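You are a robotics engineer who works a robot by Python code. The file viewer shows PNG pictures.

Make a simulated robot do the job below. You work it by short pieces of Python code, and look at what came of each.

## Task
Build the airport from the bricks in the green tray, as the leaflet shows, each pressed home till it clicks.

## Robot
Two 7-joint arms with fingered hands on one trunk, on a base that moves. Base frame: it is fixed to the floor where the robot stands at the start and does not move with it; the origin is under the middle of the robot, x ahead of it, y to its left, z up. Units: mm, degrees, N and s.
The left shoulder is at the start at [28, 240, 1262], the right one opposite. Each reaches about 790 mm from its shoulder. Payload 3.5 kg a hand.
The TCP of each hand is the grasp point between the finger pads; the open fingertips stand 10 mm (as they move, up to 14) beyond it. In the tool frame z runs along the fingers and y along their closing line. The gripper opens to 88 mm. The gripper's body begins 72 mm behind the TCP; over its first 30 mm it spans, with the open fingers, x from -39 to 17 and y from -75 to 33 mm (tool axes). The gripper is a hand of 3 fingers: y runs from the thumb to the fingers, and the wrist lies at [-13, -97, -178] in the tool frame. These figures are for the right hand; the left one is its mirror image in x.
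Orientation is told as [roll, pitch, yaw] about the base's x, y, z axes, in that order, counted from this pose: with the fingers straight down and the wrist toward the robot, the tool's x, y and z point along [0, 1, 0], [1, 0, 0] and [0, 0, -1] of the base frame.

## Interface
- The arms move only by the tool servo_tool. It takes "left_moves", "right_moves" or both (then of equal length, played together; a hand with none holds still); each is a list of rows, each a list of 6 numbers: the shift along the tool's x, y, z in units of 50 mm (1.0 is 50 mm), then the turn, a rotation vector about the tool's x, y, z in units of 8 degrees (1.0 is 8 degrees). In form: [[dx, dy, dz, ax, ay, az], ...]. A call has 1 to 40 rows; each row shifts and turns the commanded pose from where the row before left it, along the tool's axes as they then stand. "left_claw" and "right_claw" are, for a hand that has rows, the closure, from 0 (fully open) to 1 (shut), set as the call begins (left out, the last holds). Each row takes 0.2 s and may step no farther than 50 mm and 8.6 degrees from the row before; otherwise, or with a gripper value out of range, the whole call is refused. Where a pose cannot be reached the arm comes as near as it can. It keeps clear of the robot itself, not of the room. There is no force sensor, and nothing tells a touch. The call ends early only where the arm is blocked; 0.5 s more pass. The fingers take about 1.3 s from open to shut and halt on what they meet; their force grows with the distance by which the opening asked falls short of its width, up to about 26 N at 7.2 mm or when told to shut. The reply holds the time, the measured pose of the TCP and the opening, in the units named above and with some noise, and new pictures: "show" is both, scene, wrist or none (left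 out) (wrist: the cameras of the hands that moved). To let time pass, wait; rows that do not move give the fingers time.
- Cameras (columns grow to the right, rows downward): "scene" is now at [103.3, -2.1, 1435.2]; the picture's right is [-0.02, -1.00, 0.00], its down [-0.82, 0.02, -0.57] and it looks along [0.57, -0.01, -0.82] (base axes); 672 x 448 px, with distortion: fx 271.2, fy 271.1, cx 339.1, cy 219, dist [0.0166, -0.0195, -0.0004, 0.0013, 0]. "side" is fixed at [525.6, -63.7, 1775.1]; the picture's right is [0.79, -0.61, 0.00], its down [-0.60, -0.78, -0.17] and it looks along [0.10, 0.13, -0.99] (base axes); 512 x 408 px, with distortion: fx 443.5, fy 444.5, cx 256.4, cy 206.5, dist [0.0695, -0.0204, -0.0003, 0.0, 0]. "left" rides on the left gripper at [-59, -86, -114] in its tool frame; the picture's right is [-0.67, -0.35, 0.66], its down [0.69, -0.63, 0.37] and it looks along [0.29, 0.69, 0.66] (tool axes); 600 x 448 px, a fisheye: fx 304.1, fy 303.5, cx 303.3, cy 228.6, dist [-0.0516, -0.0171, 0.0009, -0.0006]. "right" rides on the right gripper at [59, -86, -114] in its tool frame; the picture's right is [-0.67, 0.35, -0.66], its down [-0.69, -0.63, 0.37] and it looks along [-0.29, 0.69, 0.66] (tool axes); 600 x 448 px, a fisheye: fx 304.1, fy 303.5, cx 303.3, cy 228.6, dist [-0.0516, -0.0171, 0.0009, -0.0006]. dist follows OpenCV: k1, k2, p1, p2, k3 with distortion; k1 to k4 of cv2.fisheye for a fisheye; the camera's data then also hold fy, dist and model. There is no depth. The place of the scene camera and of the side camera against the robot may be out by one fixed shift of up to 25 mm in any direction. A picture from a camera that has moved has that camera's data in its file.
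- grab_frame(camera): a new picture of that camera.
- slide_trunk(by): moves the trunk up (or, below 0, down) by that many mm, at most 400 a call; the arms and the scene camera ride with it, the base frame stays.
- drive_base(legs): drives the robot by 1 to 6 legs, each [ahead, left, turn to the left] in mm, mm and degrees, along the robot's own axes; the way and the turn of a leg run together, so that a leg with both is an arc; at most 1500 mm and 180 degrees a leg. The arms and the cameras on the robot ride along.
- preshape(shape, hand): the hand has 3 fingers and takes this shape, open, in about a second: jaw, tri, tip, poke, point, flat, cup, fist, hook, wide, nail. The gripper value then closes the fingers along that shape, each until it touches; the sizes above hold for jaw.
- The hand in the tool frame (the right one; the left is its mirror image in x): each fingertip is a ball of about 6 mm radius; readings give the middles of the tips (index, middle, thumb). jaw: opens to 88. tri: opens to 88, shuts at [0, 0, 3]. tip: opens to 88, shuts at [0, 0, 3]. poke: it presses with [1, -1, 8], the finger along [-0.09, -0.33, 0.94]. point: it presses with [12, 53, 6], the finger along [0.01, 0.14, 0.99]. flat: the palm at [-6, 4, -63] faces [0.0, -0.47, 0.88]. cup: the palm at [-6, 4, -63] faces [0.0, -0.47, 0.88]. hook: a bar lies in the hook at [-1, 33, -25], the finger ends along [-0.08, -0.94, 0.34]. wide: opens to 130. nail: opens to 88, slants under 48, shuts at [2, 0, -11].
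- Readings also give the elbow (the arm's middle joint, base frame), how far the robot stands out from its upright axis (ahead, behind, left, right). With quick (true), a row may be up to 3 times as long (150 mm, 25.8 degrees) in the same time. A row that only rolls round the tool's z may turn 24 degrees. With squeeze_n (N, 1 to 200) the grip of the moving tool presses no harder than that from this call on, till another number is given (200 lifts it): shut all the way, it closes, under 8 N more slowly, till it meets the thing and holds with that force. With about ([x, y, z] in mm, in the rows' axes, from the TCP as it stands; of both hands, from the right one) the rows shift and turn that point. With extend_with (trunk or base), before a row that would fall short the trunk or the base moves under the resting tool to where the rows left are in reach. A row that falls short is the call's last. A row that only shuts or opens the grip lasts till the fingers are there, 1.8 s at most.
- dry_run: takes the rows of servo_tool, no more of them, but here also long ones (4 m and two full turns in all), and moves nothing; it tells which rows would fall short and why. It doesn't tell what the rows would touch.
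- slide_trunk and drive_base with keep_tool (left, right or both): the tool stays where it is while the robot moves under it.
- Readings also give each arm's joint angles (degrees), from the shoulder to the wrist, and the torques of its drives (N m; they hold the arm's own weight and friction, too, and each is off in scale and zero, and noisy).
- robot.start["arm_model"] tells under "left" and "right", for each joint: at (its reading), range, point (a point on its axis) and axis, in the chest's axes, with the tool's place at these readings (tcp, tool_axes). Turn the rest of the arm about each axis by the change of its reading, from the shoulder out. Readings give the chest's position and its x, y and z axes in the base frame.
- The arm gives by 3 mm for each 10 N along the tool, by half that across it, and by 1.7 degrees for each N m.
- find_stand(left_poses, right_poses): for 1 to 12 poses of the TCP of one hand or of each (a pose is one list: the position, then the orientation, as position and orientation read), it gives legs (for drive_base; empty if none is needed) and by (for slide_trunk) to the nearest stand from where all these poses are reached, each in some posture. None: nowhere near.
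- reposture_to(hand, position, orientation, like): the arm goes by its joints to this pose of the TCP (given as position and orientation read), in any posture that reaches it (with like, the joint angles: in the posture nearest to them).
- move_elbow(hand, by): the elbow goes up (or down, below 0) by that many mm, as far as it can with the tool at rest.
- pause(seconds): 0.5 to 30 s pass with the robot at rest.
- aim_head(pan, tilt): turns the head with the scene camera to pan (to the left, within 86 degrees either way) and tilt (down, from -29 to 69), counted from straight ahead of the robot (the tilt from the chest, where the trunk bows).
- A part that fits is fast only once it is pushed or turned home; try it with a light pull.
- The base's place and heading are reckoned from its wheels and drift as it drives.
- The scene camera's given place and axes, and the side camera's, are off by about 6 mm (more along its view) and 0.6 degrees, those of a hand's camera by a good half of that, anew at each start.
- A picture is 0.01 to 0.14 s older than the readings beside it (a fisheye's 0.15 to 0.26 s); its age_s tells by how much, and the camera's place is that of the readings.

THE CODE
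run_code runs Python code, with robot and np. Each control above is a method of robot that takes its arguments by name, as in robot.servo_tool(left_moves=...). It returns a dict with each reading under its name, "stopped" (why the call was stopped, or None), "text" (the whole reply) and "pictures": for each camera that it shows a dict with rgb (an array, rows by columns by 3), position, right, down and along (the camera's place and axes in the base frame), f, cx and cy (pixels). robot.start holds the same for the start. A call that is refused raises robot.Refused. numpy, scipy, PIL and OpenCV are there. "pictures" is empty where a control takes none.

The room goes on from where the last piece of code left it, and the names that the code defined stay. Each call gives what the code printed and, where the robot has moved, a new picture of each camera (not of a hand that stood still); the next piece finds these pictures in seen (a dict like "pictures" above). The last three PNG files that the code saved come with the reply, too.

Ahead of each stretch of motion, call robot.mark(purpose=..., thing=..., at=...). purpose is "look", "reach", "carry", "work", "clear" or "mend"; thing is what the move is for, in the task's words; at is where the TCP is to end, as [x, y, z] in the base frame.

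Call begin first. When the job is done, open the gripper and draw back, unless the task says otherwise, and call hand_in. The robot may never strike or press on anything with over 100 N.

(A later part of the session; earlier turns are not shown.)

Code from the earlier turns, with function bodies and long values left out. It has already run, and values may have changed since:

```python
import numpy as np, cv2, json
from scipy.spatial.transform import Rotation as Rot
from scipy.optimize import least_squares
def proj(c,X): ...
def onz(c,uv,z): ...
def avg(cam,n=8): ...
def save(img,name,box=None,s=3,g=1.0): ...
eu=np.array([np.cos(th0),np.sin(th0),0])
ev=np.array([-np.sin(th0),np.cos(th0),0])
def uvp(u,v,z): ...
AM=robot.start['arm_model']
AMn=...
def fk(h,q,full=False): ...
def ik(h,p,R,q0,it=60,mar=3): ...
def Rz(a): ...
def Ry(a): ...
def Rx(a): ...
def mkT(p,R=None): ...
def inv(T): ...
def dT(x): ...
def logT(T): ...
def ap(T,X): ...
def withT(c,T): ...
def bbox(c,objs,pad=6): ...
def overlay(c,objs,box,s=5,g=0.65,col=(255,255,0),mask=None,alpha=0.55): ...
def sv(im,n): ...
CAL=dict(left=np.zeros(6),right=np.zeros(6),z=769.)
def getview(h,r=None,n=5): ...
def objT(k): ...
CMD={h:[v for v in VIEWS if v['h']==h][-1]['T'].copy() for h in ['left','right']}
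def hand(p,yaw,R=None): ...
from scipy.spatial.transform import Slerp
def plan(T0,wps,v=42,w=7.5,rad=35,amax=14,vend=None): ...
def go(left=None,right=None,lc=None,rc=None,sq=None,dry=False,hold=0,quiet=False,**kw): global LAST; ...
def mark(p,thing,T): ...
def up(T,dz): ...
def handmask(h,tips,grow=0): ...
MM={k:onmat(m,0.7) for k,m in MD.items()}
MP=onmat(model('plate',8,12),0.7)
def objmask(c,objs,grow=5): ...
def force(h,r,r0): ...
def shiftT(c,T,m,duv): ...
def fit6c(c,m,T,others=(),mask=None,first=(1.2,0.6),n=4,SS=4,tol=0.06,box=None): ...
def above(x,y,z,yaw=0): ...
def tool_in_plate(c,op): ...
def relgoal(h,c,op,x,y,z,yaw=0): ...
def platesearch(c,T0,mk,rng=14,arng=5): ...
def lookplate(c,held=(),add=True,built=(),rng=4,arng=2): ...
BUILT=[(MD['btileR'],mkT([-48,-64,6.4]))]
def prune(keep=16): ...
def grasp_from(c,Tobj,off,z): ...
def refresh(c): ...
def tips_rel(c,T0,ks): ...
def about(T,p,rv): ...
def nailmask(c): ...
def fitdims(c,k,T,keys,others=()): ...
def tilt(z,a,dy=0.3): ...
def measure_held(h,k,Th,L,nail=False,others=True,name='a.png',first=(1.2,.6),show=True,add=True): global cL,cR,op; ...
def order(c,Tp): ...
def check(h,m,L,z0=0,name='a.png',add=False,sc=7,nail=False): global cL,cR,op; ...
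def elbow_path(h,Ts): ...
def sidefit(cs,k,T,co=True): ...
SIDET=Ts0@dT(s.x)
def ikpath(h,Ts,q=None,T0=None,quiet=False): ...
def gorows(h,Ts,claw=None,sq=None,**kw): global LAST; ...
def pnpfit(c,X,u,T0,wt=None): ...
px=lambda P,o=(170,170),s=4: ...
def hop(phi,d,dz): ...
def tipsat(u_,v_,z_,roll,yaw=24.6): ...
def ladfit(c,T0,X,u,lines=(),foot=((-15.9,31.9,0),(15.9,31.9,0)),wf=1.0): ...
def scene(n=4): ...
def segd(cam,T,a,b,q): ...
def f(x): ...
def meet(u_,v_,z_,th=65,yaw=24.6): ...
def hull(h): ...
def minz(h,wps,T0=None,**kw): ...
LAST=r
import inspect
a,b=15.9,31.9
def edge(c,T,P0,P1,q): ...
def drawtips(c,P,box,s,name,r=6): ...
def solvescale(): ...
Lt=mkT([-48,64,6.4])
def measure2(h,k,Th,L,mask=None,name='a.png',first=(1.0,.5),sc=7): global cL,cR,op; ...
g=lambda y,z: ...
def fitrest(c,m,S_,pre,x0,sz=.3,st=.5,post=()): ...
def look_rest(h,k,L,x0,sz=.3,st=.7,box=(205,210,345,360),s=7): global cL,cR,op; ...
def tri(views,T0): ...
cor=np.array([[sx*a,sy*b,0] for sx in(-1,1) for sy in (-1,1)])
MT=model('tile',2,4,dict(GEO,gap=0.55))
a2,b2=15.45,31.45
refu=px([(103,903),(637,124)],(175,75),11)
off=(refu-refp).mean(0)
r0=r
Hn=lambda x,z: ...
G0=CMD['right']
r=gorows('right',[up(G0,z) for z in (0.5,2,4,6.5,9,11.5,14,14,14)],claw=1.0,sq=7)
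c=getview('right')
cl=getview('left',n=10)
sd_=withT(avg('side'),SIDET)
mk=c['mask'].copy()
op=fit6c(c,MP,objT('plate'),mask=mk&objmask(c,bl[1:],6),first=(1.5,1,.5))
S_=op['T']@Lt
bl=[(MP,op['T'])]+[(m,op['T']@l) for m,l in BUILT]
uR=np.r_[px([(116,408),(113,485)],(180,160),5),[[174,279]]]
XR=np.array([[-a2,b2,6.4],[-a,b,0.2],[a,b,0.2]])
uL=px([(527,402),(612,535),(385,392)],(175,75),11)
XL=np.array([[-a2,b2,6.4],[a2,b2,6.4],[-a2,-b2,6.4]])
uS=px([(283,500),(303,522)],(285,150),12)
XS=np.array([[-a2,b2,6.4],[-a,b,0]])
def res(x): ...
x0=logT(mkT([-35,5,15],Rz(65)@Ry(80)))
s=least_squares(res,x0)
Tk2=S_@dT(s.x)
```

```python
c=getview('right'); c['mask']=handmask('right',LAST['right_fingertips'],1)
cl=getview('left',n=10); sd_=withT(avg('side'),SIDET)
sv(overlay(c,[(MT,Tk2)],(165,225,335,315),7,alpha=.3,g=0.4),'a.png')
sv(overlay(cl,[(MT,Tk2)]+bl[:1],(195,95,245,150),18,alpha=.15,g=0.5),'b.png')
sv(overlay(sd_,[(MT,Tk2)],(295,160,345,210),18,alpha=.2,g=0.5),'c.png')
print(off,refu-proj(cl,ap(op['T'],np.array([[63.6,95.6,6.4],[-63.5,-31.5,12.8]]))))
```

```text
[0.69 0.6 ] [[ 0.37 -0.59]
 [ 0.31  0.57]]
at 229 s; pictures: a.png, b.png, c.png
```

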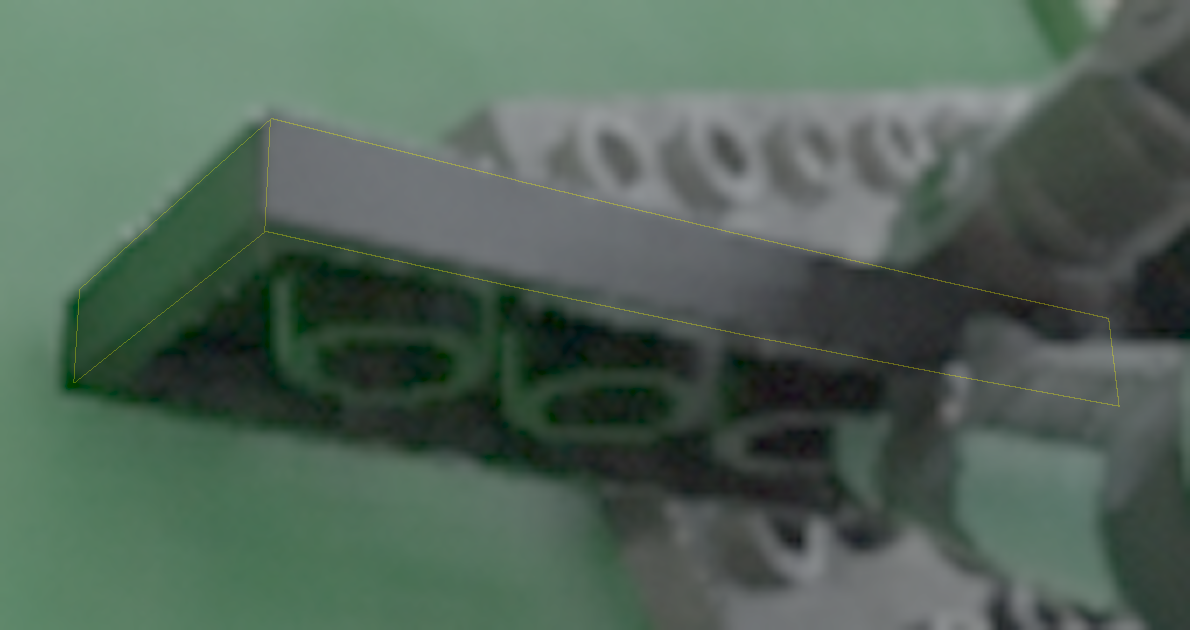

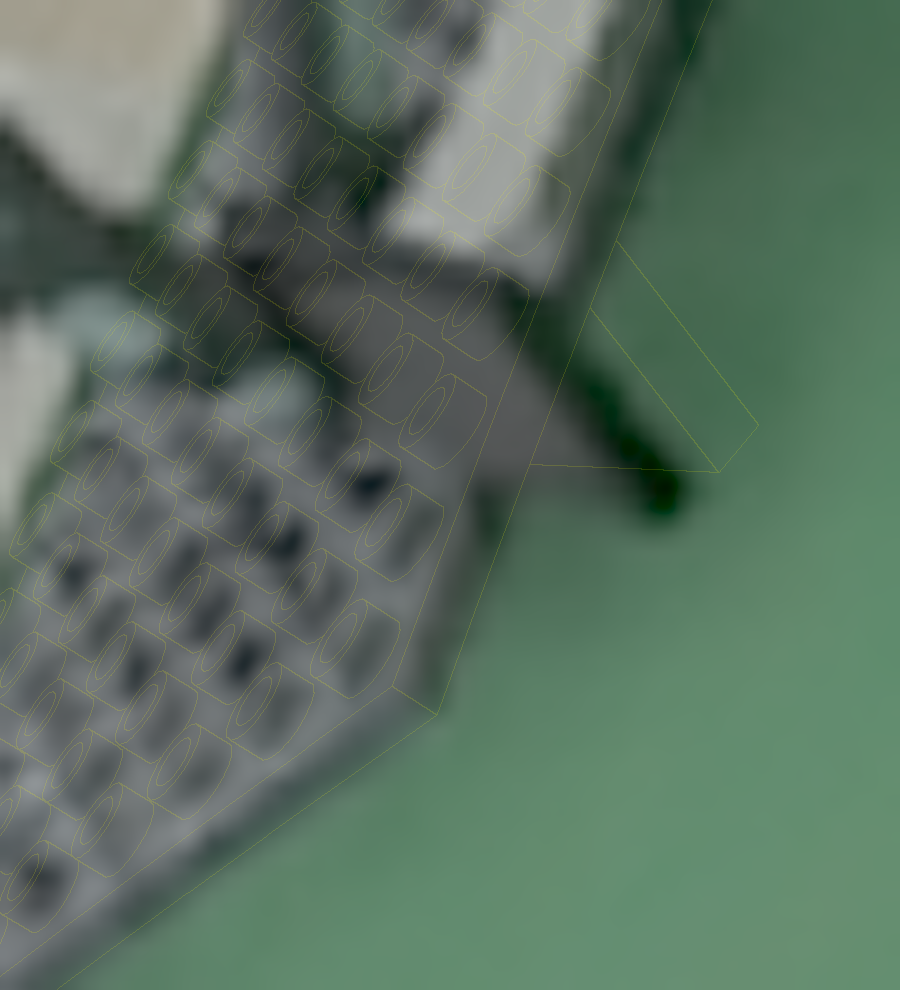

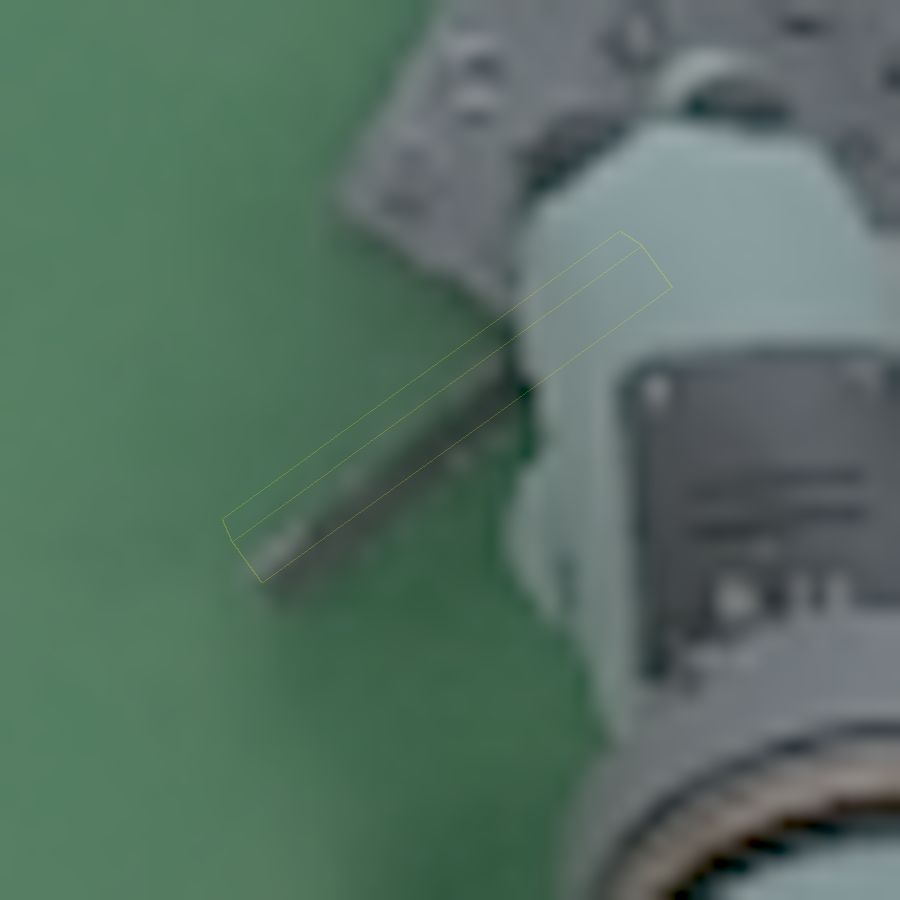

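```python
uR=px([(268,113),(262,222),(62,388),(66,305),(390,368),(612,408),(808,442)],(165,225),7); XR=np.array([[-a2,b2,6.4],[-a,b,0.2],[a,b,0.2],[a2,b2,6.4],[0,16,0],[0,0,0],[0,-16,0]])
uL=px([(495,288),(640,505),(245,262)],(195,95),18); XL=np.array([[-a2,b2,6.4],[a2,b2,6.4],[-a2,-b2,6.4]])
uS=px([(243,570),(280,608)],(295,160),18); XS=np.array([[-a2,b2,6.4],[-a,b,0]])
offS=px([(330,195)],(295,160),18)[0]-proj(sd_,ap(op['T'],np.array([[-63.8,95.8,6.4]])))[0]; off=np.array([.35,0]); print(offS)
T0=Tk2
def res(x):
    T=T0@dT(x)
    return np.r_[(proj(c,ap(T,XR))-uR).ravel()/0.5,edge(c,T,[-a2,-32,6.4],[-a2,32,6.4],px([(850,268)],(165,225),7)[0])/0.5,edge(c,T,[a,-32,0],[a,32,0],px([(590,485)],(165,225),7)[0])/0.7,((proj(cl,ap(T,XL))+off-uL)).ravel()/1.0,((proj(sd_,ap(T,XS))+offS-uS)).ravel()/0.6]
s=least_squares(res,np.zeros(6),diff_step=1e-3); print(s.x,s.fun.round(1))
Tk2=T0@dT(s.x); print(ap(inv(op['T'])@Tk2,cor))
print('tips',ap(inv(Tk2)@c['tool'],LAST['right_fingertips'])); print((inv(c['tool'])@Tk2).round(2))
sv(overlay(c,[(MT,Tk2)],(165,225,335,315),7,alpha=.3,g=0.4),'a.png')
sv(overlay(cl,[(MT,Tk2)],(195,95,245,150),18,alpha=.25,g=0.5),'b.png')
```

```text
[ 0.26 -0.4 ]
[-1.31  0.77 -0.94  0.02  1.17  0.34] [ 0.5  1.2 -0.3 -0.2 -0.6  0.6  2.2 -1.9 -0.3  0.2 -0.8  0.6 -0.7  0.6 -1.8  0.7  3.2 -2.9  5.  -2.9 -2.7 -0.8 -0.6 -2.5 -1.5 -2.1]
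[[ -61.17   51.82   43.47]
 [-118.21   76.82   29.6 ]
 [ -52.67   54.28   12.93]
 [-109.71   79.28   -0.94]]
tips [[  0.55 -22.82   6.98]
 [  0.27 -33.11  -1.45]
 [ -1.51 -25.9    3.21]]
[[ -0.01   0.85   0.53  20.36]
 [ -0.07  -0.53   0.84 -15.43]
 [  1.    -0.03   0.06   1.31]
 [  0.     0.     0.     1.  ]]
at 229 s; pictures: a.png, b.png
```

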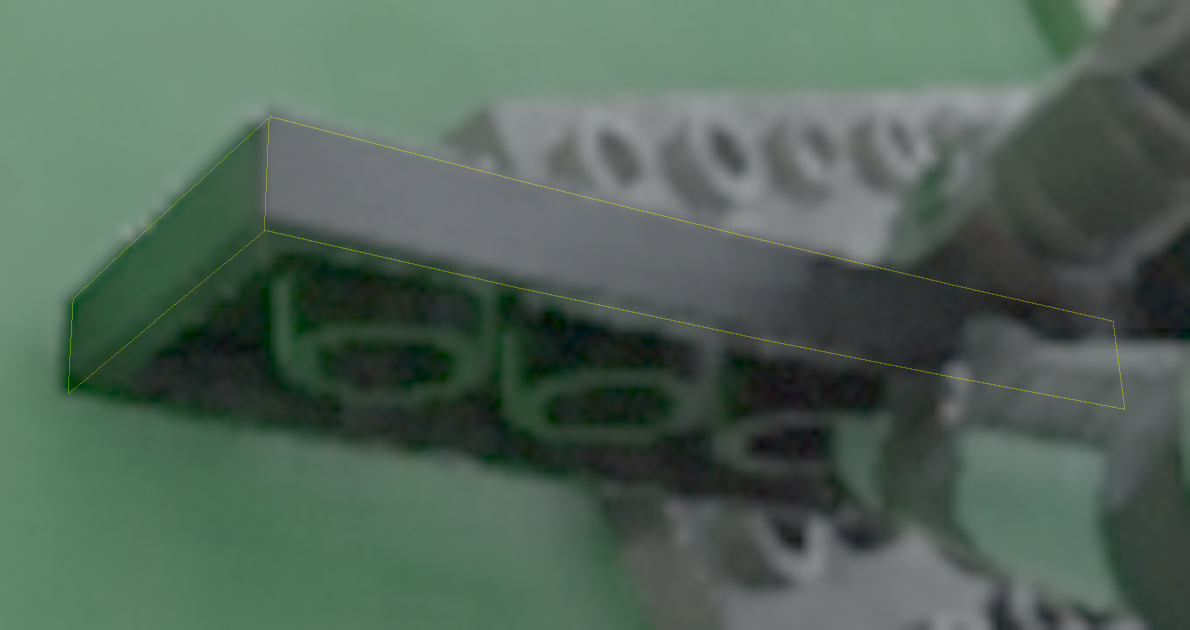

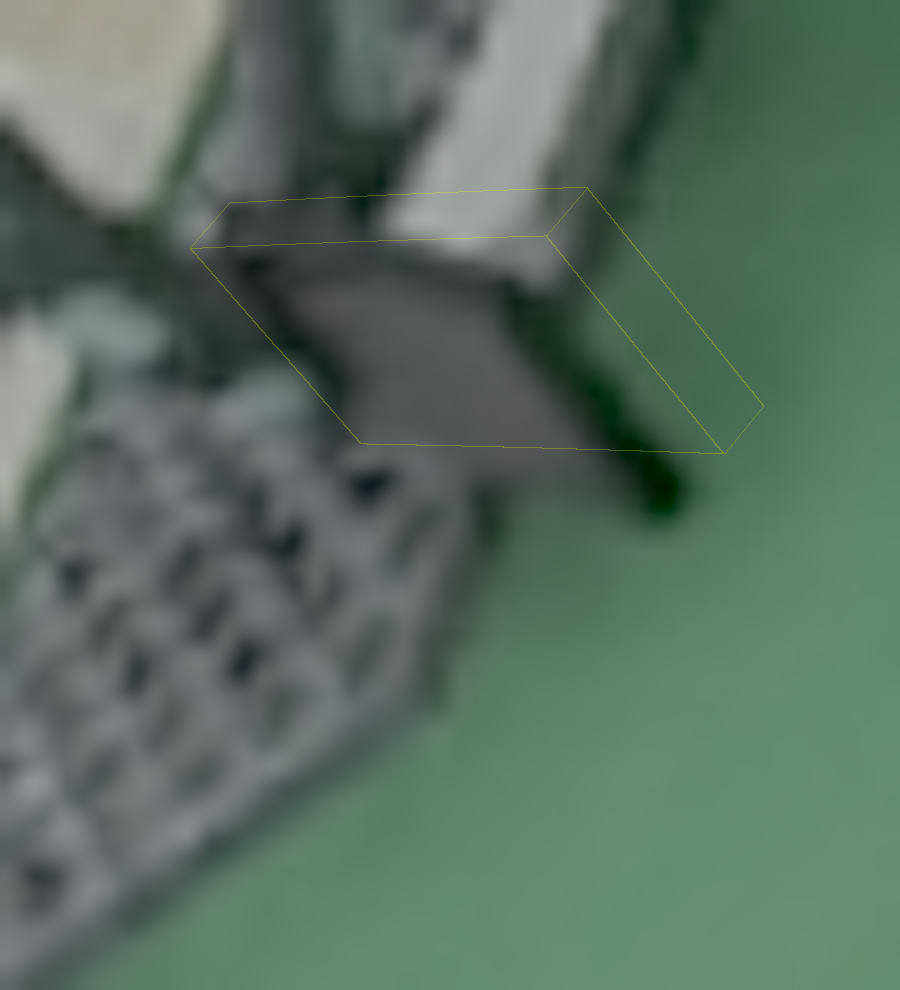

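```python
Pi=inv(op['T'])
sc=scene(8)
sv(overlay(sc,[(MT,Tk2)]+bl[:1],(290,175,340,225),18,alpha=.15,g=0.5),'c.png')
for nm,cam,uu in [('R up',c,uR[0]),('L up',cl,uL[0]-off),('S up',sd_,uS[0]-offS),('R low',c,uR[3]),('L low',cl,uL[1]-off)]:
    print(nm,[ap(Pi,onz(cam,uu,op['T'][2,3]+z)).round(1).tolist() for z in ((26,30,34) if 'up' in nm else (-2,2,6))])
print(ap(Pi,c['position']),ap(Pi,cl['position']))
sv(overlay(c,bl+[(MM['slopeB'],objT('slopeB'))],(160,140,420,400),4,alpha=.25,g=0.5),'a.png')
```

```text
R up [[[-110.8, 84.9, 26.3]], [[-115.3, 82.8, 30.3]], [[-119.7, 80.8, 34.3]]]
L up [[[-97.0, 74.9, 26.2]], [[-106.8, 84.1, 30.3]], [[-116.6, 93.2, 34.3]]]
S up [[[-117.1, 80.1, 26.3]], [[-118.0, 80.0, 30.3]], [[-118.9, 80.0, 34.3]]]
R low [[[-105.9, 85.4, -1.7]], [[-109.3, 83.9, 2.3]], [[-112.7, 82.4, 6.3]]]
L low [[[-86.5, 78.4, -1.8]], [[-95.0, 86.0, 2.3]], [[-103.5, 93.6, 6.3]]]
[-194.41   46.4   101.42] [-469.83  423.32  179.92]
at 229 s; pictures: c.png, a.png
```

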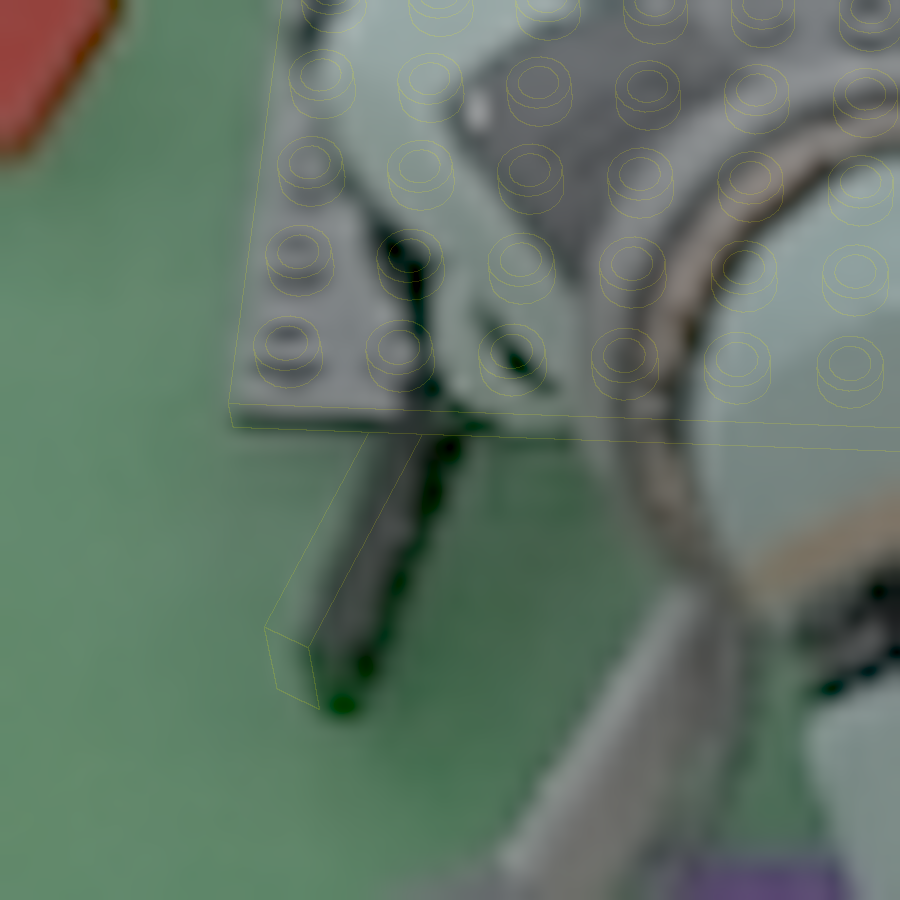

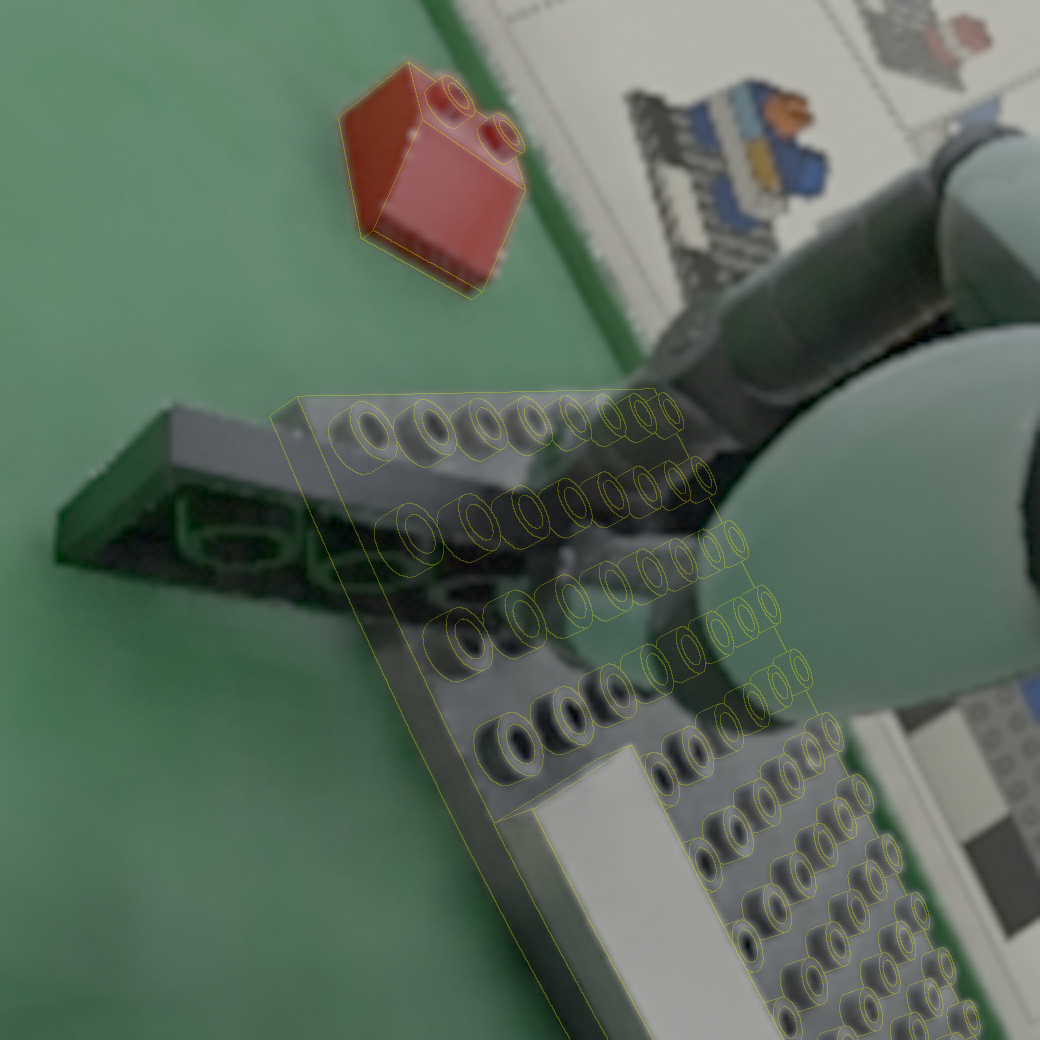

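```python
uC=px([(310,645),(345,718)],(290,175),18)
def res(x):
    T=T0@dT(x)
    return np.r_[(proj(c,ap(T,XR))-uR).ravel()/0.5,edge(c,T,[-a2,-32,6.4],[-a2,32,6.4],px([(850,268)],(165,225),7)[0])/0.5,edge(c,T,[a,-32,0],[a,32,0],px([(590,485)],(165,225),7)[0])/0.7,((proj(sd_,ap(T,XS))+offS-uS)).ravel()/0.4,(proj(sc,ap(T,XS[:1]))[0]-uC[0])/0.6]
s=least_squares(res,np.zeros(6)); print(s.x,s.fun.round(1))
Tk2=T0@dT(s.x); print(ap(inv(op['T'])@Tk2,cor))
print('tips',ap(inv(Tk2)@c['tool'],LAST['right_fingertips'])); ThR=inv(c['tool'])@Tk2; print(ThR.round(2))
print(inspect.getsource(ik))
AM=robot.start['arm_model']; RNG={h:np.array([j['range'] for j in (AM[h]['joints'] if 'joints' in AM[h] else AM[h])]) for h in ('left','right')}; print(RNG)
```

```text
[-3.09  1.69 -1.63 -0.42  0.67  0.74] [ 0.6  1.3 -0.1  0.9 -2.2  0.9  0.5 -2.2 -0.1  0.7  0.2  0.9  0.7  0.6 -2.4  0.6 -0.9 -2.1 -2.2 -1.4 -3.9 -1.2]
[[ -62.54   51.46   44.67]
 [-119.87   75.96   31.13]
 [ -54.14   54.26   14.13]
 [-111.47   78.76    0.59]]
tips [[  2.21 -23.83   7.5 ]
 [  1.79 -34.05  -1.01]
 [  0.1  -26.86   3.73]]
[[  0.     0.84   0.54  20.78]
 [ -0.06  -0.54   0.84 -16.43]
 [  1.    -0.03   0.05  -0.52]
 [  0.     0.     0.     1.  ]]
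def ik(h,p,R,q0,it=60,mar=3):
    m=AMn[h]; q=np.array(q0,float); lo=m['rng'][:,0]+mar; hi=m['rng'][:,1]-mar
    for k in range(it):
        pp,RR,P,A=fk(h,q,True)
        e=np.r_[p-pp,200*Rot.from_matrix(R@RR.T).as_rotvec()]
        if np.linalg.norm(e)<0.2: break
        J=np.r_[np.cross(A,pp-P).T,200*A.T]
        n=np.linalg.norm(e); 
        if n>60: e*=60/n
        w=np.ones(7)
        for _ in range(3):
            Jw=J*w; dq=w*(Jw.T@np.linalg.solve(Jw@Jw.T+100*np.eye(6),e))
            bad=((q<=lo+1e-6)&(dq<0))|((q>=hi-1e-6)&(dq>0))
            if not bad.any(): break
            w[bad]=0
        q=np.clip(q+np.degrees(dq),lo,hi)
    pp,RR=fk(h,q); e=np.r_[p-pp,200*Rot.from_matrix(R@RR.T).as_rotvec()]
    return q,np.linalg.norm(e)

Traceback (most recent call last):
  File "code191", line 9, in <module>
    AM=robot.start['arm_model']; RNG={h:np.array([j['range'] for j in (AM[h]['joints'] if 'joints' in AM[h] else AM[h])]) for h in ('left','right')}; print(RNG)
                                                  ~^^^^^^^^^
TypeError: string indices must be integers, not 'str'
at 229 s; pictures: none, as the robot has not moved
```

```python
print(AMn['left']['rng'],AMn['right']['rng'])
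cprev=c
G0=CMD['right']
mark('mend','black tile',up(G0,12))
r=gorows('right',[up(G0,z) for z in (3,7,11,12,12)])
c=getview('right'); c['mask']=handmask('right',LAST['right_fingertips'],1)
sv(overlay(c,[(MT,c['tool']@ThR)],(150,215,335,345),6,alpha=.3,g=0.4),'a.png')
```

```text
[[ -66.  170.]
 [ -23.  147.]
 [-147.  147.]
 [   2.  144.]
 [-164.  164.]
 [-164.  164.]
 [-172.  172.]] [[ -66.  170.]
 [ -23.  147.]
 [-147.  147.]
 [   2.  144.]
 [-164.  164.]
 [-164.  164.]
 [-172.  172.]]
right t 230.5 stop None pos [795.7, 15.7, 806.0] err [-1.34 -2.3   2.73] w 0.0 tips [[4.8, 2.6, 2.9], [-8.5, 0.6, 1.6], [0.2, 1.2, 0.7]] tq [12.01, 1.2, 1.93, 3.16, -0.19, -0.07, -0.04]
at 231 s; pictures: scene, right, side, a.png
```

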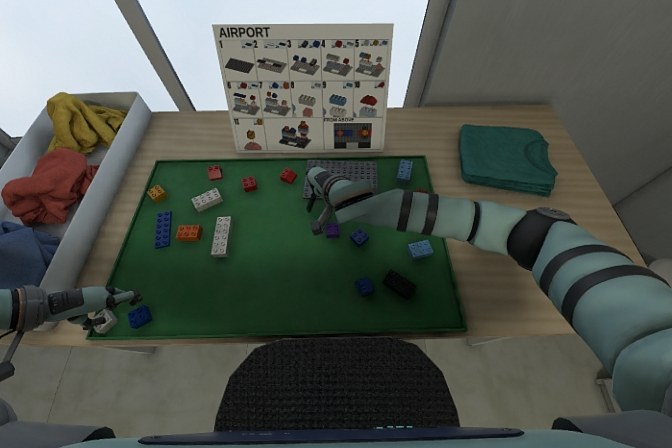

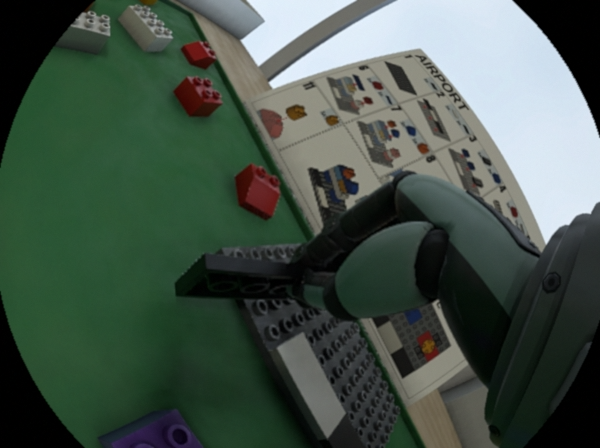

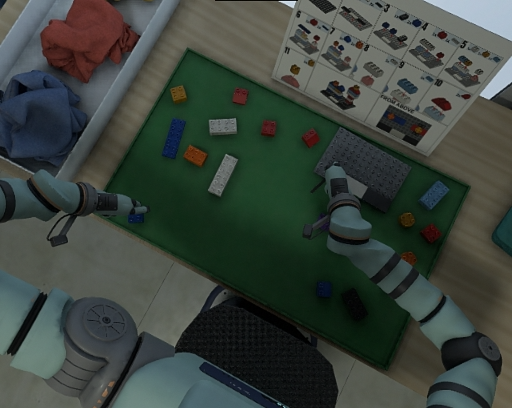

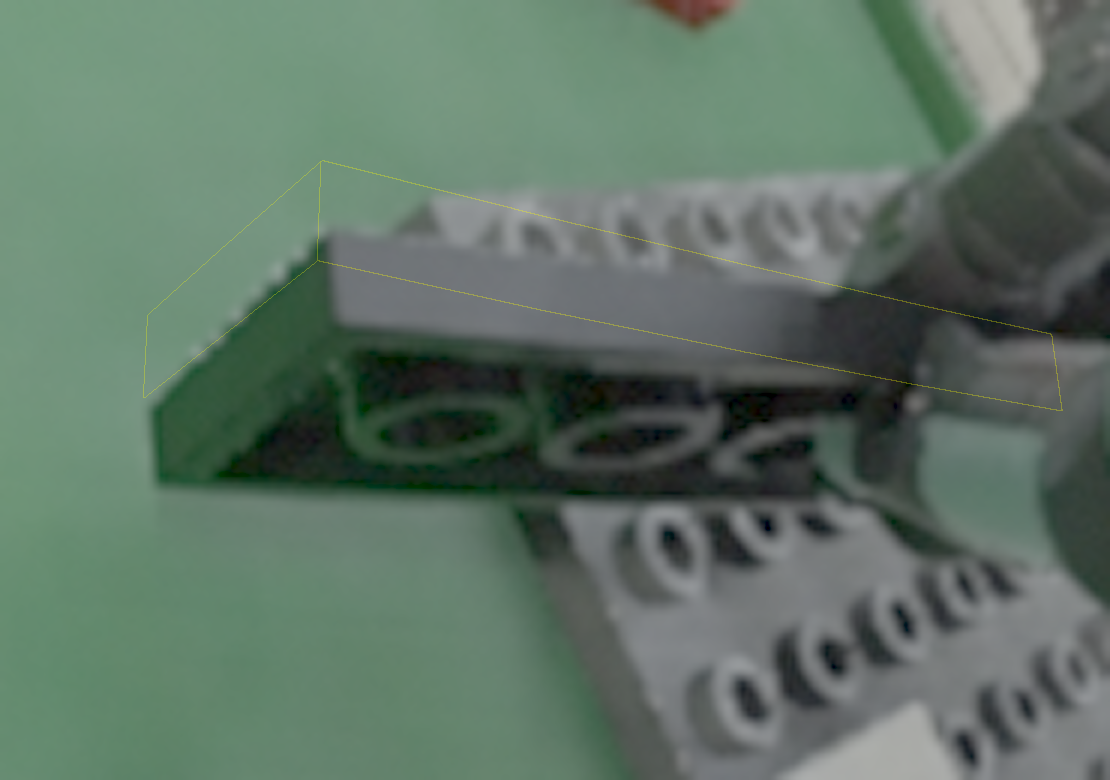

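```python
def fit_under(c,pts,org,sc_,T0,edges=()):
    XR=np.array([[-a2,b2,6.4],[-a,b,0.2],[a,b,0.2],[a2,b2,6.4],[0,16,0],[0,0,0],[0,-16,0]])[:len(pts)]; u=px(pts,org,sc_)
    def res(x):
        T=T0@dT(x); return np.r_[(proj(c,ap(T,XR))-u).ravel()/0.5,[edge(c,T,p0,p1,px([q],org,sc_)[0])/0.5 for p0,p1,q in edges]]
    s=least_squares(res,np.zeros(6)); print(s.x,s.fun.round(1)); return T0@dT(s.x)
Tk3=fit_under(c,[(326,235),(334,325),(157,487),(152,405),(435,430),(628,440),(800,450)],(150,215),6,c['tool']@ThR,[([-a2,-32,6.4],[-a2,32,6.4],(820,290)),([a,-32,0],[a,32,0],(780,500))])
mk=c['mask'].copy(); mk[245:305,165:310]=False
op=fit6c(c,MP,objT('plate'),mask=mk&objmask(c,bl[1:],6),first=(1.5,1,.5))
print(ap(inv(op['T'])@Tk3,cor)); ThR=inv(c['tool'])@Tk3; print(ThR.round(2)); print(ap(inv(ThR),LAST['right_fingertips']))
HGL=hand([0.8,17,6.0],0)
def qpath(h,Ts,q=None,T0=None):
    o=np.array(LAST['chest position']); Rc=np.array(LAST['chest axes']).T; q=np.array(LAST[h+'_joint angles']) if q is None else q; em=0; Q=[q]
    for T in plan(CMD[h] if T0 is None else T0,Ts,v=70,w=14,amax=70):
        q,e=ik(h,Rc.T@(T[:3,3]-o),Rc.T@T[:3,:3],q,15); em=max(em,e); Q.append(q)
    rg=AMn[h]['rng']; P=fk(h,q,True)[2]@Rc.T+o
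    return q,em,np.minimum(q-rg[:,0],rg[:,1]-q).min(),P
out=[]
for yaw in (-30,-10,10):
  for pit in (0,12):
    for roll in (-15,-35):
      for u_,z_ in ((640,190),(700,190)):
        Tu=mkT(uvp(u_,-320,CAL['z']+z_),Rz(24.6+yaw)@Ry(pit)@Rx(roll))
        qr,er,mr,PR_=qpath('right',[Tu@inv(ThR)]); ql,el,ml,PL_=qpath('left',[Tu@HGL])
        ang=np.degrees(Rot.from_matrix((Tu@inv(ThR))[:3,:3]@CMD['right'][:3,:3].T).magnitude())
        print(yaw,pit,roll,u_,'R',qr.round(0),round(er),round(mr),'elbz',round(PR_[3][2]),'wr z',round(PR_[5][2]),'ang',round(ang),'| L',ql.round(0),round(el),round(ml))
```

```text
[ 0.4  -1.49 -1.84 -6.24  4.1  -0.28] [-0.4 -0.3 -0.6  1.  -1.  -0.4  0.6 -0.6  2.2  0.6  0.7  0.1 -1.6 -1.6 -0.6  1.8]
[[ -60.59   53.32   56.29]
 [-120.02   71.28   41.62]
 [ -52.8    53.88   25.47]
 [-112.24   71.84   10.79]]
[[ -0.04   0.78   0.63  18.53]
 [ -0.12  -0.63   0.77 -17.19]
 [  0.99  -0.04   0.12  -0.16]
 [  0.     0.     0.     1.  ]]
[[  1.34 -23.22   6.98]
 [  0.87 -32.25  -3.06]
 [ -0.48 -25.83   2.75]]
-30 0 -15 640 R [  27.  -19.  -48.   60.  -76. -136.  165.] 0 4 elbz 903 wr z 849 ang 106 | L [  41.   28.  -20.  116. -161.  108.  169.] 25 3
-30 0 -15 700 R [  37.  -20.  -41.   48.  -74. -133.  169.] 5 3 elbz 926 wr z 853 ang 106 | L [  48.   26.  -22.  104. -161.  103.  169.] 11 3
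-30 0 -35 640 R [  32.   -5.  -64.   73.  -70. -127.  133.] 0 18 elbz 894 wr z 854 ang 94 | L [ 110.   60. -122.  115.  -22.   -0.  169.] 0 3
-30 0 -35 700 R [  39.   -8.  -58.   62.  -68. -123.  139.] 0 15 elbz 914 wr z 854 ang 94 | L [ 104.   57. -114.  100.  -30.   12.  169.] 0 3
-30 12 -15 640 R [  26.  -18.  -52.   69.  -69. -132.  154.] 0 5 elbz 900 wr z 886 ang 100 | L [  50.   29.  -25.  108. -161.  119.  169.] 22 3
-30 12 -15 700 R [  36.  -20.  -44.   57.  -66. -129.  159.] 0 3 elbz 924 wr z 886 ang 100 | L [  56.   27.  -27.   95. -161.  114.  169.] 6 3
-30 12 -35 640 R [  32.   -6.  -65.   81.  -60. -126.  127.] 0 17 elbz 893 wr z 891 ang 87 | L [ 118.   53. -129.  109.  -17.   13.  169.] 0 3
-30 12 -35 700 R [  38.   -7.  -59.   71.  -58. -121.  130.] 0 16 elbz 912 wr z 891 ang 87 | L [  48.   21.  -14.   92. -156.  112.  169.] 0 3
-10 0 -15 640 R [  24.   -5.  -58.   78.  -81. -114.  157.] 0 15 elbz 879 wr z 849 ang 95 | L [  35.   25.  -12.  117. -161.  107.  169.] 83 3
-10 0 -15 700 R [  32.   -7.  -51.   67.  -79. -111.  162.] 0 10 elbz 897 wr z 849 ang 95 | L [  44.   25.  -15.  103. -161.  104.  169.] 71 3
-10 0 -35 640 R [  30.    7.  -68.   87.  -77. -107.  133.] 0 30 elbz 886 wr z 854 ang 86 | L [ 115.   58. -127.  127.   10.  -30.  168.] 5 4
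-10 0 -35 700 R [  36.    5.  -62.   77.  -76. -103.  138.] 0 28 elbz 901 wr z 854 ang 86 | L [ 115.   54. -128.  113.    5.  -18.  169.] 1 3
-10 12 -15 640 R [  24.   -4.  -60.   87.  -71. -111.  145.] 0 19 elbz 877 wr z 886 ang 88 | L [  46.   28.  -18.  106. -161.  122.  169.] 79 3
-10 12 -15 700 R [  31.   -5.  -54.   78.  -69. -107.  148.] 0 18 elbz 893 wr z 886 ang 88 | L [  55.   26.  -21.   92. -161.  117.  169.] 64 3
-10 12 -35 640 R [  31.    8.  -69.   96.  -64. -105.  123.] 0 31 elbz 887 wr z 891 ang 76 | L [ 124.   52. -135.  121.   14.  -12.  169.] 15 3
-10 12 -35 700 R [  36.    7.  -63.   87.  -63. -100.  127.] 0 30 elbz 902 wr z 891 ang 76 | L [ 122.   48. -136.  106.    9.   -0.  169.] 5 3
10 0 -15 640 R [ 22.   6. -59.  89. -88. -92. 159.] 0 13 elbz 872 wr z 849 ang 87 | L [  29.  -10.  -17.  128.   43. -144.   89.] 11 13
10 0 -15 700 R [ 28.   4. -53.  79. -88. -89. 164.] 0 8 elbz 885 wr z 849 ang 87 | L [100.  51. -96. 118.  70. -77. 140.] 0 26
10 0 -35 640 R [ 28.  16. -66.  95. -87. -86. 141.] 0 31 elbz 889 wr z 854 ang 80 | L [ 100.   59. -108.  135.   38.  -65.  169.] 1 3
10 0 -35 700 R [ 34.  14. -60.  85. -87. -82. 147.] 0 25 elbz 900 wr z 854 ang 80 | L [ 110.   55. -118.  122.   34.  -49.  169.] 0 3
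10 12 -15 640 R [ 22.   9. -61.  99. -75. -88. 143.] 0 29 elbz 873 wr z 886 ang 78 | L [   6.   15.    4.  141. -161.  102.  169.] 172 3
10 12 -15 700 R [ 28.   7. -55.  91. -73. -83. 146.] 0 26 elbz 885 wr z 886 ang 78 | L [  53.   26.  -16.   88. -161.  119.  169.] 124 3
10 12 -35 640 R [ 29.  19. -66. 105. -72. -81. 126.] 0 39 elbz 893 wr z 891 ang 69 | L [ 109.   59. -114.  130.   48.  -47.  162.] 57 10
10 12 -35 700 R [ 34.  17. -61.  96. -72. -75. 131.] 0 40 elbz 904 wr z 891 ang 69 | L [ 112.   55. -119.  117.   52.  -35.  152.] 0 20
at 231 s; pictures: none, as the robot has not moved
```

```python
def mid(Ta,Tb,f,fr=None,dz=0): return mkT(Ta[:3,3]*(1-f)+Tb[:3,3]*f+[0,0,dz],Slerp([0,1],Rot.from_matrix([Ta[:3,:3],Tb[:3,:3]]))(f if fr is None else fr).as_matrix())
def hover_paths(yaw,pit,roll,u_,v_,z_):
    Tu=mkT(uvp(u_,v_,CAL['z']+z_),Rz(24.6+yaw)@Ry(pit)@Rx(roll)); GRr=Tu@inv(ThR); GLh=Tu@HGL@mkT([0,0,-40])
    wR=[mid(CMD['right'],GRr,0.35,0.1,10),GRr]; wL=[mid(CMD['left'],GLh,0.6,0.3,0),GLh]
    return Tu,wL,wR
for cand in [(0,0,-20,700,-300,180),(-10,0,-25,720,-300,170),(0,5,-25,730,-280,170)]:
    Tu,wL,wR=hover_paths(*cand); print(cand, minz('right',wR).min())
    print(qpath('left',wL+[Tu@HGL])[:3],qpath('right',wR)[:3])
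    r=go(left=wL+[Tu@HGL],dry=True); r=go(right=wR,dry=True)
```

```text
(0, 0, -20, 700, -300, 180) 18.0
(array([  34.24,   20.49,   -5.49,  106.16, -161.  ,   99.95,  169.  ]), np.float64(86.71144966014405), np.float64(3.0)) (array([  33.49,   -1.65,  -57.32,   69.45,  -79.7 , -102.82,  160.33]), np.float64(0.18256659340048065), np.float64(11.668811094722287))
left hand would fall short: row 12, 13, 14, 15, 16 (row 12: joint 1, 2 at its end (1 is at the shoulder); short by 11.0 mm and 2.0 degrees; another posture of the arm reaches the last pose; with extend_with the robot looks for a place from which the rows are in reach)
left fingertips at the last pose, as now bent (base frame): [[776.0, 50.0, 956.0], [741.0, 52.0, 981.0], [725.0, 26.0, 956.0]]
every row is in reach
right fingertips at the last pose, as now bent (base frame): [[770.0, -1.0, 964.0], [775.0, -12.0, 957.0], [770.0, -5.0, 961.0]]
(-10, 0, -25, 720, -300, 170) 16.0
(array([  37.53,   19.17,   -7.29,  100.32, -161.  ,   98.18,  169.  ]), np.float64(45.49347388378532), np.float64(3.0)) (array([  38.04,   -6.83,  -55.82,   57.39,  -75.15, -111.34,  159.23]), np.float64(0.1893394942664772), np.float64(12.76805939833423))
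left hand would fall short: row 12, 13, 14 (row 12: joint 5, 7 at its end (1 is at the shoulder); short by 32.0 mm and 7.0 degrees; another posture of the arm reaches the last pose; with extend_with the robot looks for a place from which the rows are in reach)
left fingertips at the last pose, as now bent (base frame): [[800.0, 55.0, 944.0], [765.0, 65.0, 968.0], [745.0, 41.0, 944.0]]
every row is in reach
right fingertips at the last pose, as now bent (base frame): [[784.0, 8.0, 956.0], [787.0, -5.0, 950.0], [784.0, 3.0, 953.0]]
(0, 5, -25, 730, -280, 170) 18.0
(array([  38.46,   20.2 ,   -3.63,   96.4 , -161.  ,  102.01,  169.  ]), np.float64(68.46386563317454), np.float64(3.0)) (array([ 38.72,  -3.21, -57.82,  63.74, -75.38, -98.02, 154.86]), np.float64(0.18411947095570275), np.float64(17.14034010122805))
left hand would fall short: row 12, 13, 14, 15 (row 12: joint 5, 7 at its end (1 is at the shoulder); short by 29.0 mm and 8.0 degrees; another posture of the arm reaches the last pose; with extend_with the robot looks for a place from which the rows are in reach)
left fingertips at the last pose, as now bent (base frame): [[795.0, 81.0, 942.0], [761.0, 86.0, 968.0], [745.0, 58.0, 947.0]]
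every row is in reach
right fingertips at the last pose, as now bent (base frame): [[789.0, 32.0, 956.0], [794.0, 20.0, 949.0], [789.0, 27.0, 952.0]]
at 231 s; pictures: scene, side
```

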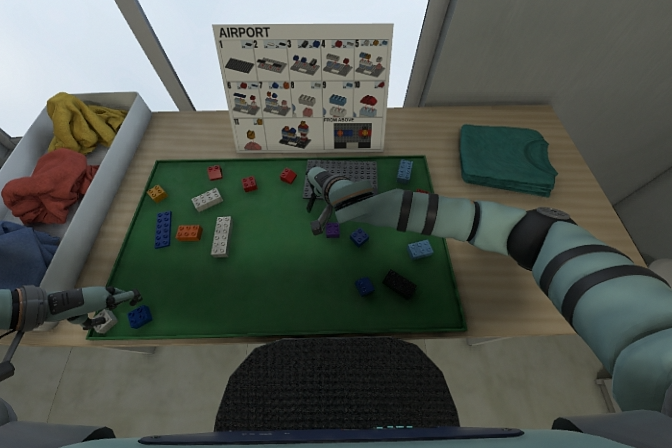

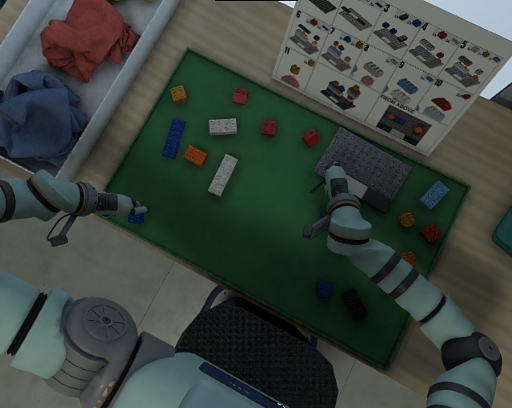

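```python
def chest(): return mkT(np.array(LAST['chest position']),np.array(LAST['chest axes']).T)
def fkT(h,q): p,R=fk(h,q); return chest()@mkT(p,R)
def ikT(h,T,q0): Tc=inv(chest())@T; return ik(h,Tc[:3,3],Tc[:3,:3],q0,80)
def jway(h,Ta,Tb,qa,qlike,n=6,bump=0):
    qa,_=ikT(h,Ta,qa); qb,e=ikT(h,Tb,qlike); Ea=inv(fkT(h,qa))@Ta; Eb=inv(fkT(h,qb))@Tb
    W=[up(fkT(h,qa+(qb-qa)*f)@mid(Ea,Eb,f),bump*np.sin(np.pi*f)) for f in np.linspace(0,1,n+1)[1:]]
    return W,qb,e
for cand in [(0,0,-20,700,-300,180),(0,5,-25,700,-280,170)]:
    Tu,wL,wR=hover_paths(*cand); GLh=wL[-1]
    W,qb,e=jway('left',CMD['left'],GLh,LAST['left_joint angles'],[65,25,-65,95,45,-75,110])
    print(qb.round(),e,[np.round([T[:3,3]@eu,T[:3,3]@ev,T[2,3]-CAL['z']]).tolist() for T in W],minz('left',W))
    r=go(left=W+[Tu@HGL],dry=True)
```

```text
[ 66.  56. -53. 120.  74. -85. 108.] 0.004095104757887045 [[540.0, -2.0, 65.0], [616.0, -48.0, 83.0], [670.0, -100.0, 110.0], [702.0, -155.0, 142.0], [711.0, -213.0, 178.0], [701.0, -268.0, 217.0]] [ 53.  53.  52.  52.  57.  63.  73.  85. 100. 118. 138. 161. 183. 198. 203.]
every row is in reach
left fingertips at the last pose, as now bent (base frame): [[776.0, 49.0, 956.0], [741.0, 52.0, 981.0], [725.0, 26.0, 956.0]]
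[ 62.  61. -52. 117.  78. -74. 100.] 0.02064221422932245 [[537.0, 3.0, 66.0], [612.0, -36.0, 83.0], [667.0, -82.0, 107.0], [700.0, -134.0, 136.0], [712.0, -189.0, 168.0], [704.0, -245.0, 204.0]] [ 53.  53.  52.  54.  59.  67.  77.  91. 108. 128. 151. 171. 181. 184.]
every row is in reach
left fingertips at the last pose, as now bent (base frame): [[768.0, 68.0, 942.0], [734.0, 73.0, 968.0], [717.0, 45.0, 947.0]]
at 231 s; pictures: scene, side
```

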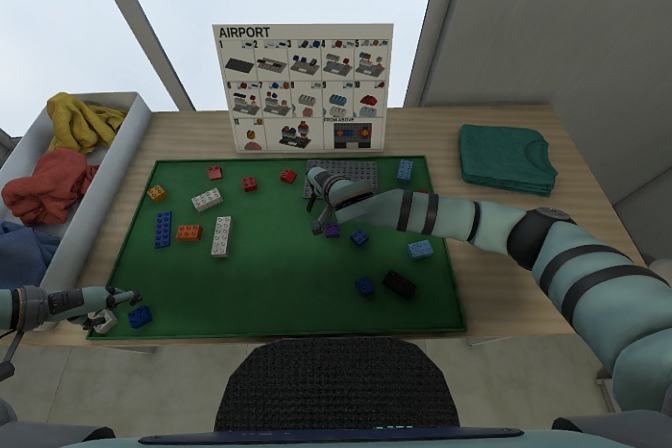

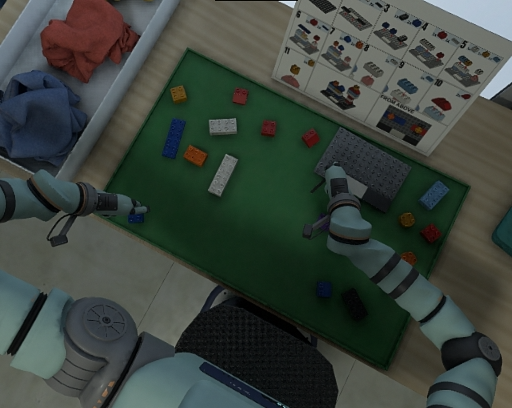

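```python
Tu,wL,wR=hover_paths(0,5,-25,700,-280,170)
GLh=Tu@HGL@mkT([0,0,-50])
W,qb,e=jway('left',CMD['left'],GLh,LAST['left_joint angles'],[65,25,-65,95,45,-75,110],bump=15)
r=go(left=W,right=wR,dry=True)
assert 'every row is in reach' in r['text'] and 'short' not in r['text']
mark('mend','black tile, hand-over to the left hand',Tu@inv(ThR))
LAST=robot.preshape(shape='jaw',hand='left')
r=go(left=W,right=wR,lc=0.42,hold=1)
cR=getview('right'); cL=getview('left')
Tk=cR['tool']@ThR
sv(overlay(cR,[(MT,Tk)],(150,215,335,345),6,alpha=.3,g=0.4),'a.png')
sv(overlay(cL,[(MT,Tk)],bbox(cL,[(MT,Tk)],30),6,alpha=.3,g=0.45),'b.png'); print(bbox(cL,[(MT,Tk)],30))
```

```text
every row is in reach
left fingertips at the last pose, as now bent (base frame): [[763.0, 90.0, 987.0], [729.0, 95.0, 1013.0], [712.0, 66.0, 992.0]]
right fingertips at the last pose, as now bent (base frame): [[762.0, 19.0, 956.0], [767.0, 7.0, 949.0], [762.0, 15.0, 953.0]]
left n 15 t 235.0 stop None pos [740.0, 73.8, 979.9] err [-0.94 -0.45  0.51] [ 0.08 -0.18  0.2 ] w 51.8 tips [[-4.9, 32.4, 4.0], [8.7, 32.2, 3.2], [0.2, -31.7, 2.0]] elb [400.1, 281.2, 1214.0] q [89.2, 70.4, -84.9, 119.3, 75.5, -53.4, 106.6] tq [11.33, 4.77, 4.23, -0.45, -0.28, 0.33, -0.06] chest z 1163.0
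right n 15 t 235.0 stop None pos [760.9, 15.7, 950.2] err [-1.38 -0.98  1.98] [-0.01 -0.11  0.39] w 0.0 tips [[4.8, 2.6, 2.9], [-8.5, 0.6, 1.6], [0.0, 3.1, 0.5]] elb [600.9, -334.7, 899.5] q [36.3, -0.1, -62.8, 73.0, -72.3, -101.5, 150.5] tq [8.33, -3.38, 0.05, 4.92, -0.31, -0.38, -0.06] chest z 1163.0
[302, 198, 467, 362]
at 235 s; pictures: scene, right, left, side, a.png, b.png
```

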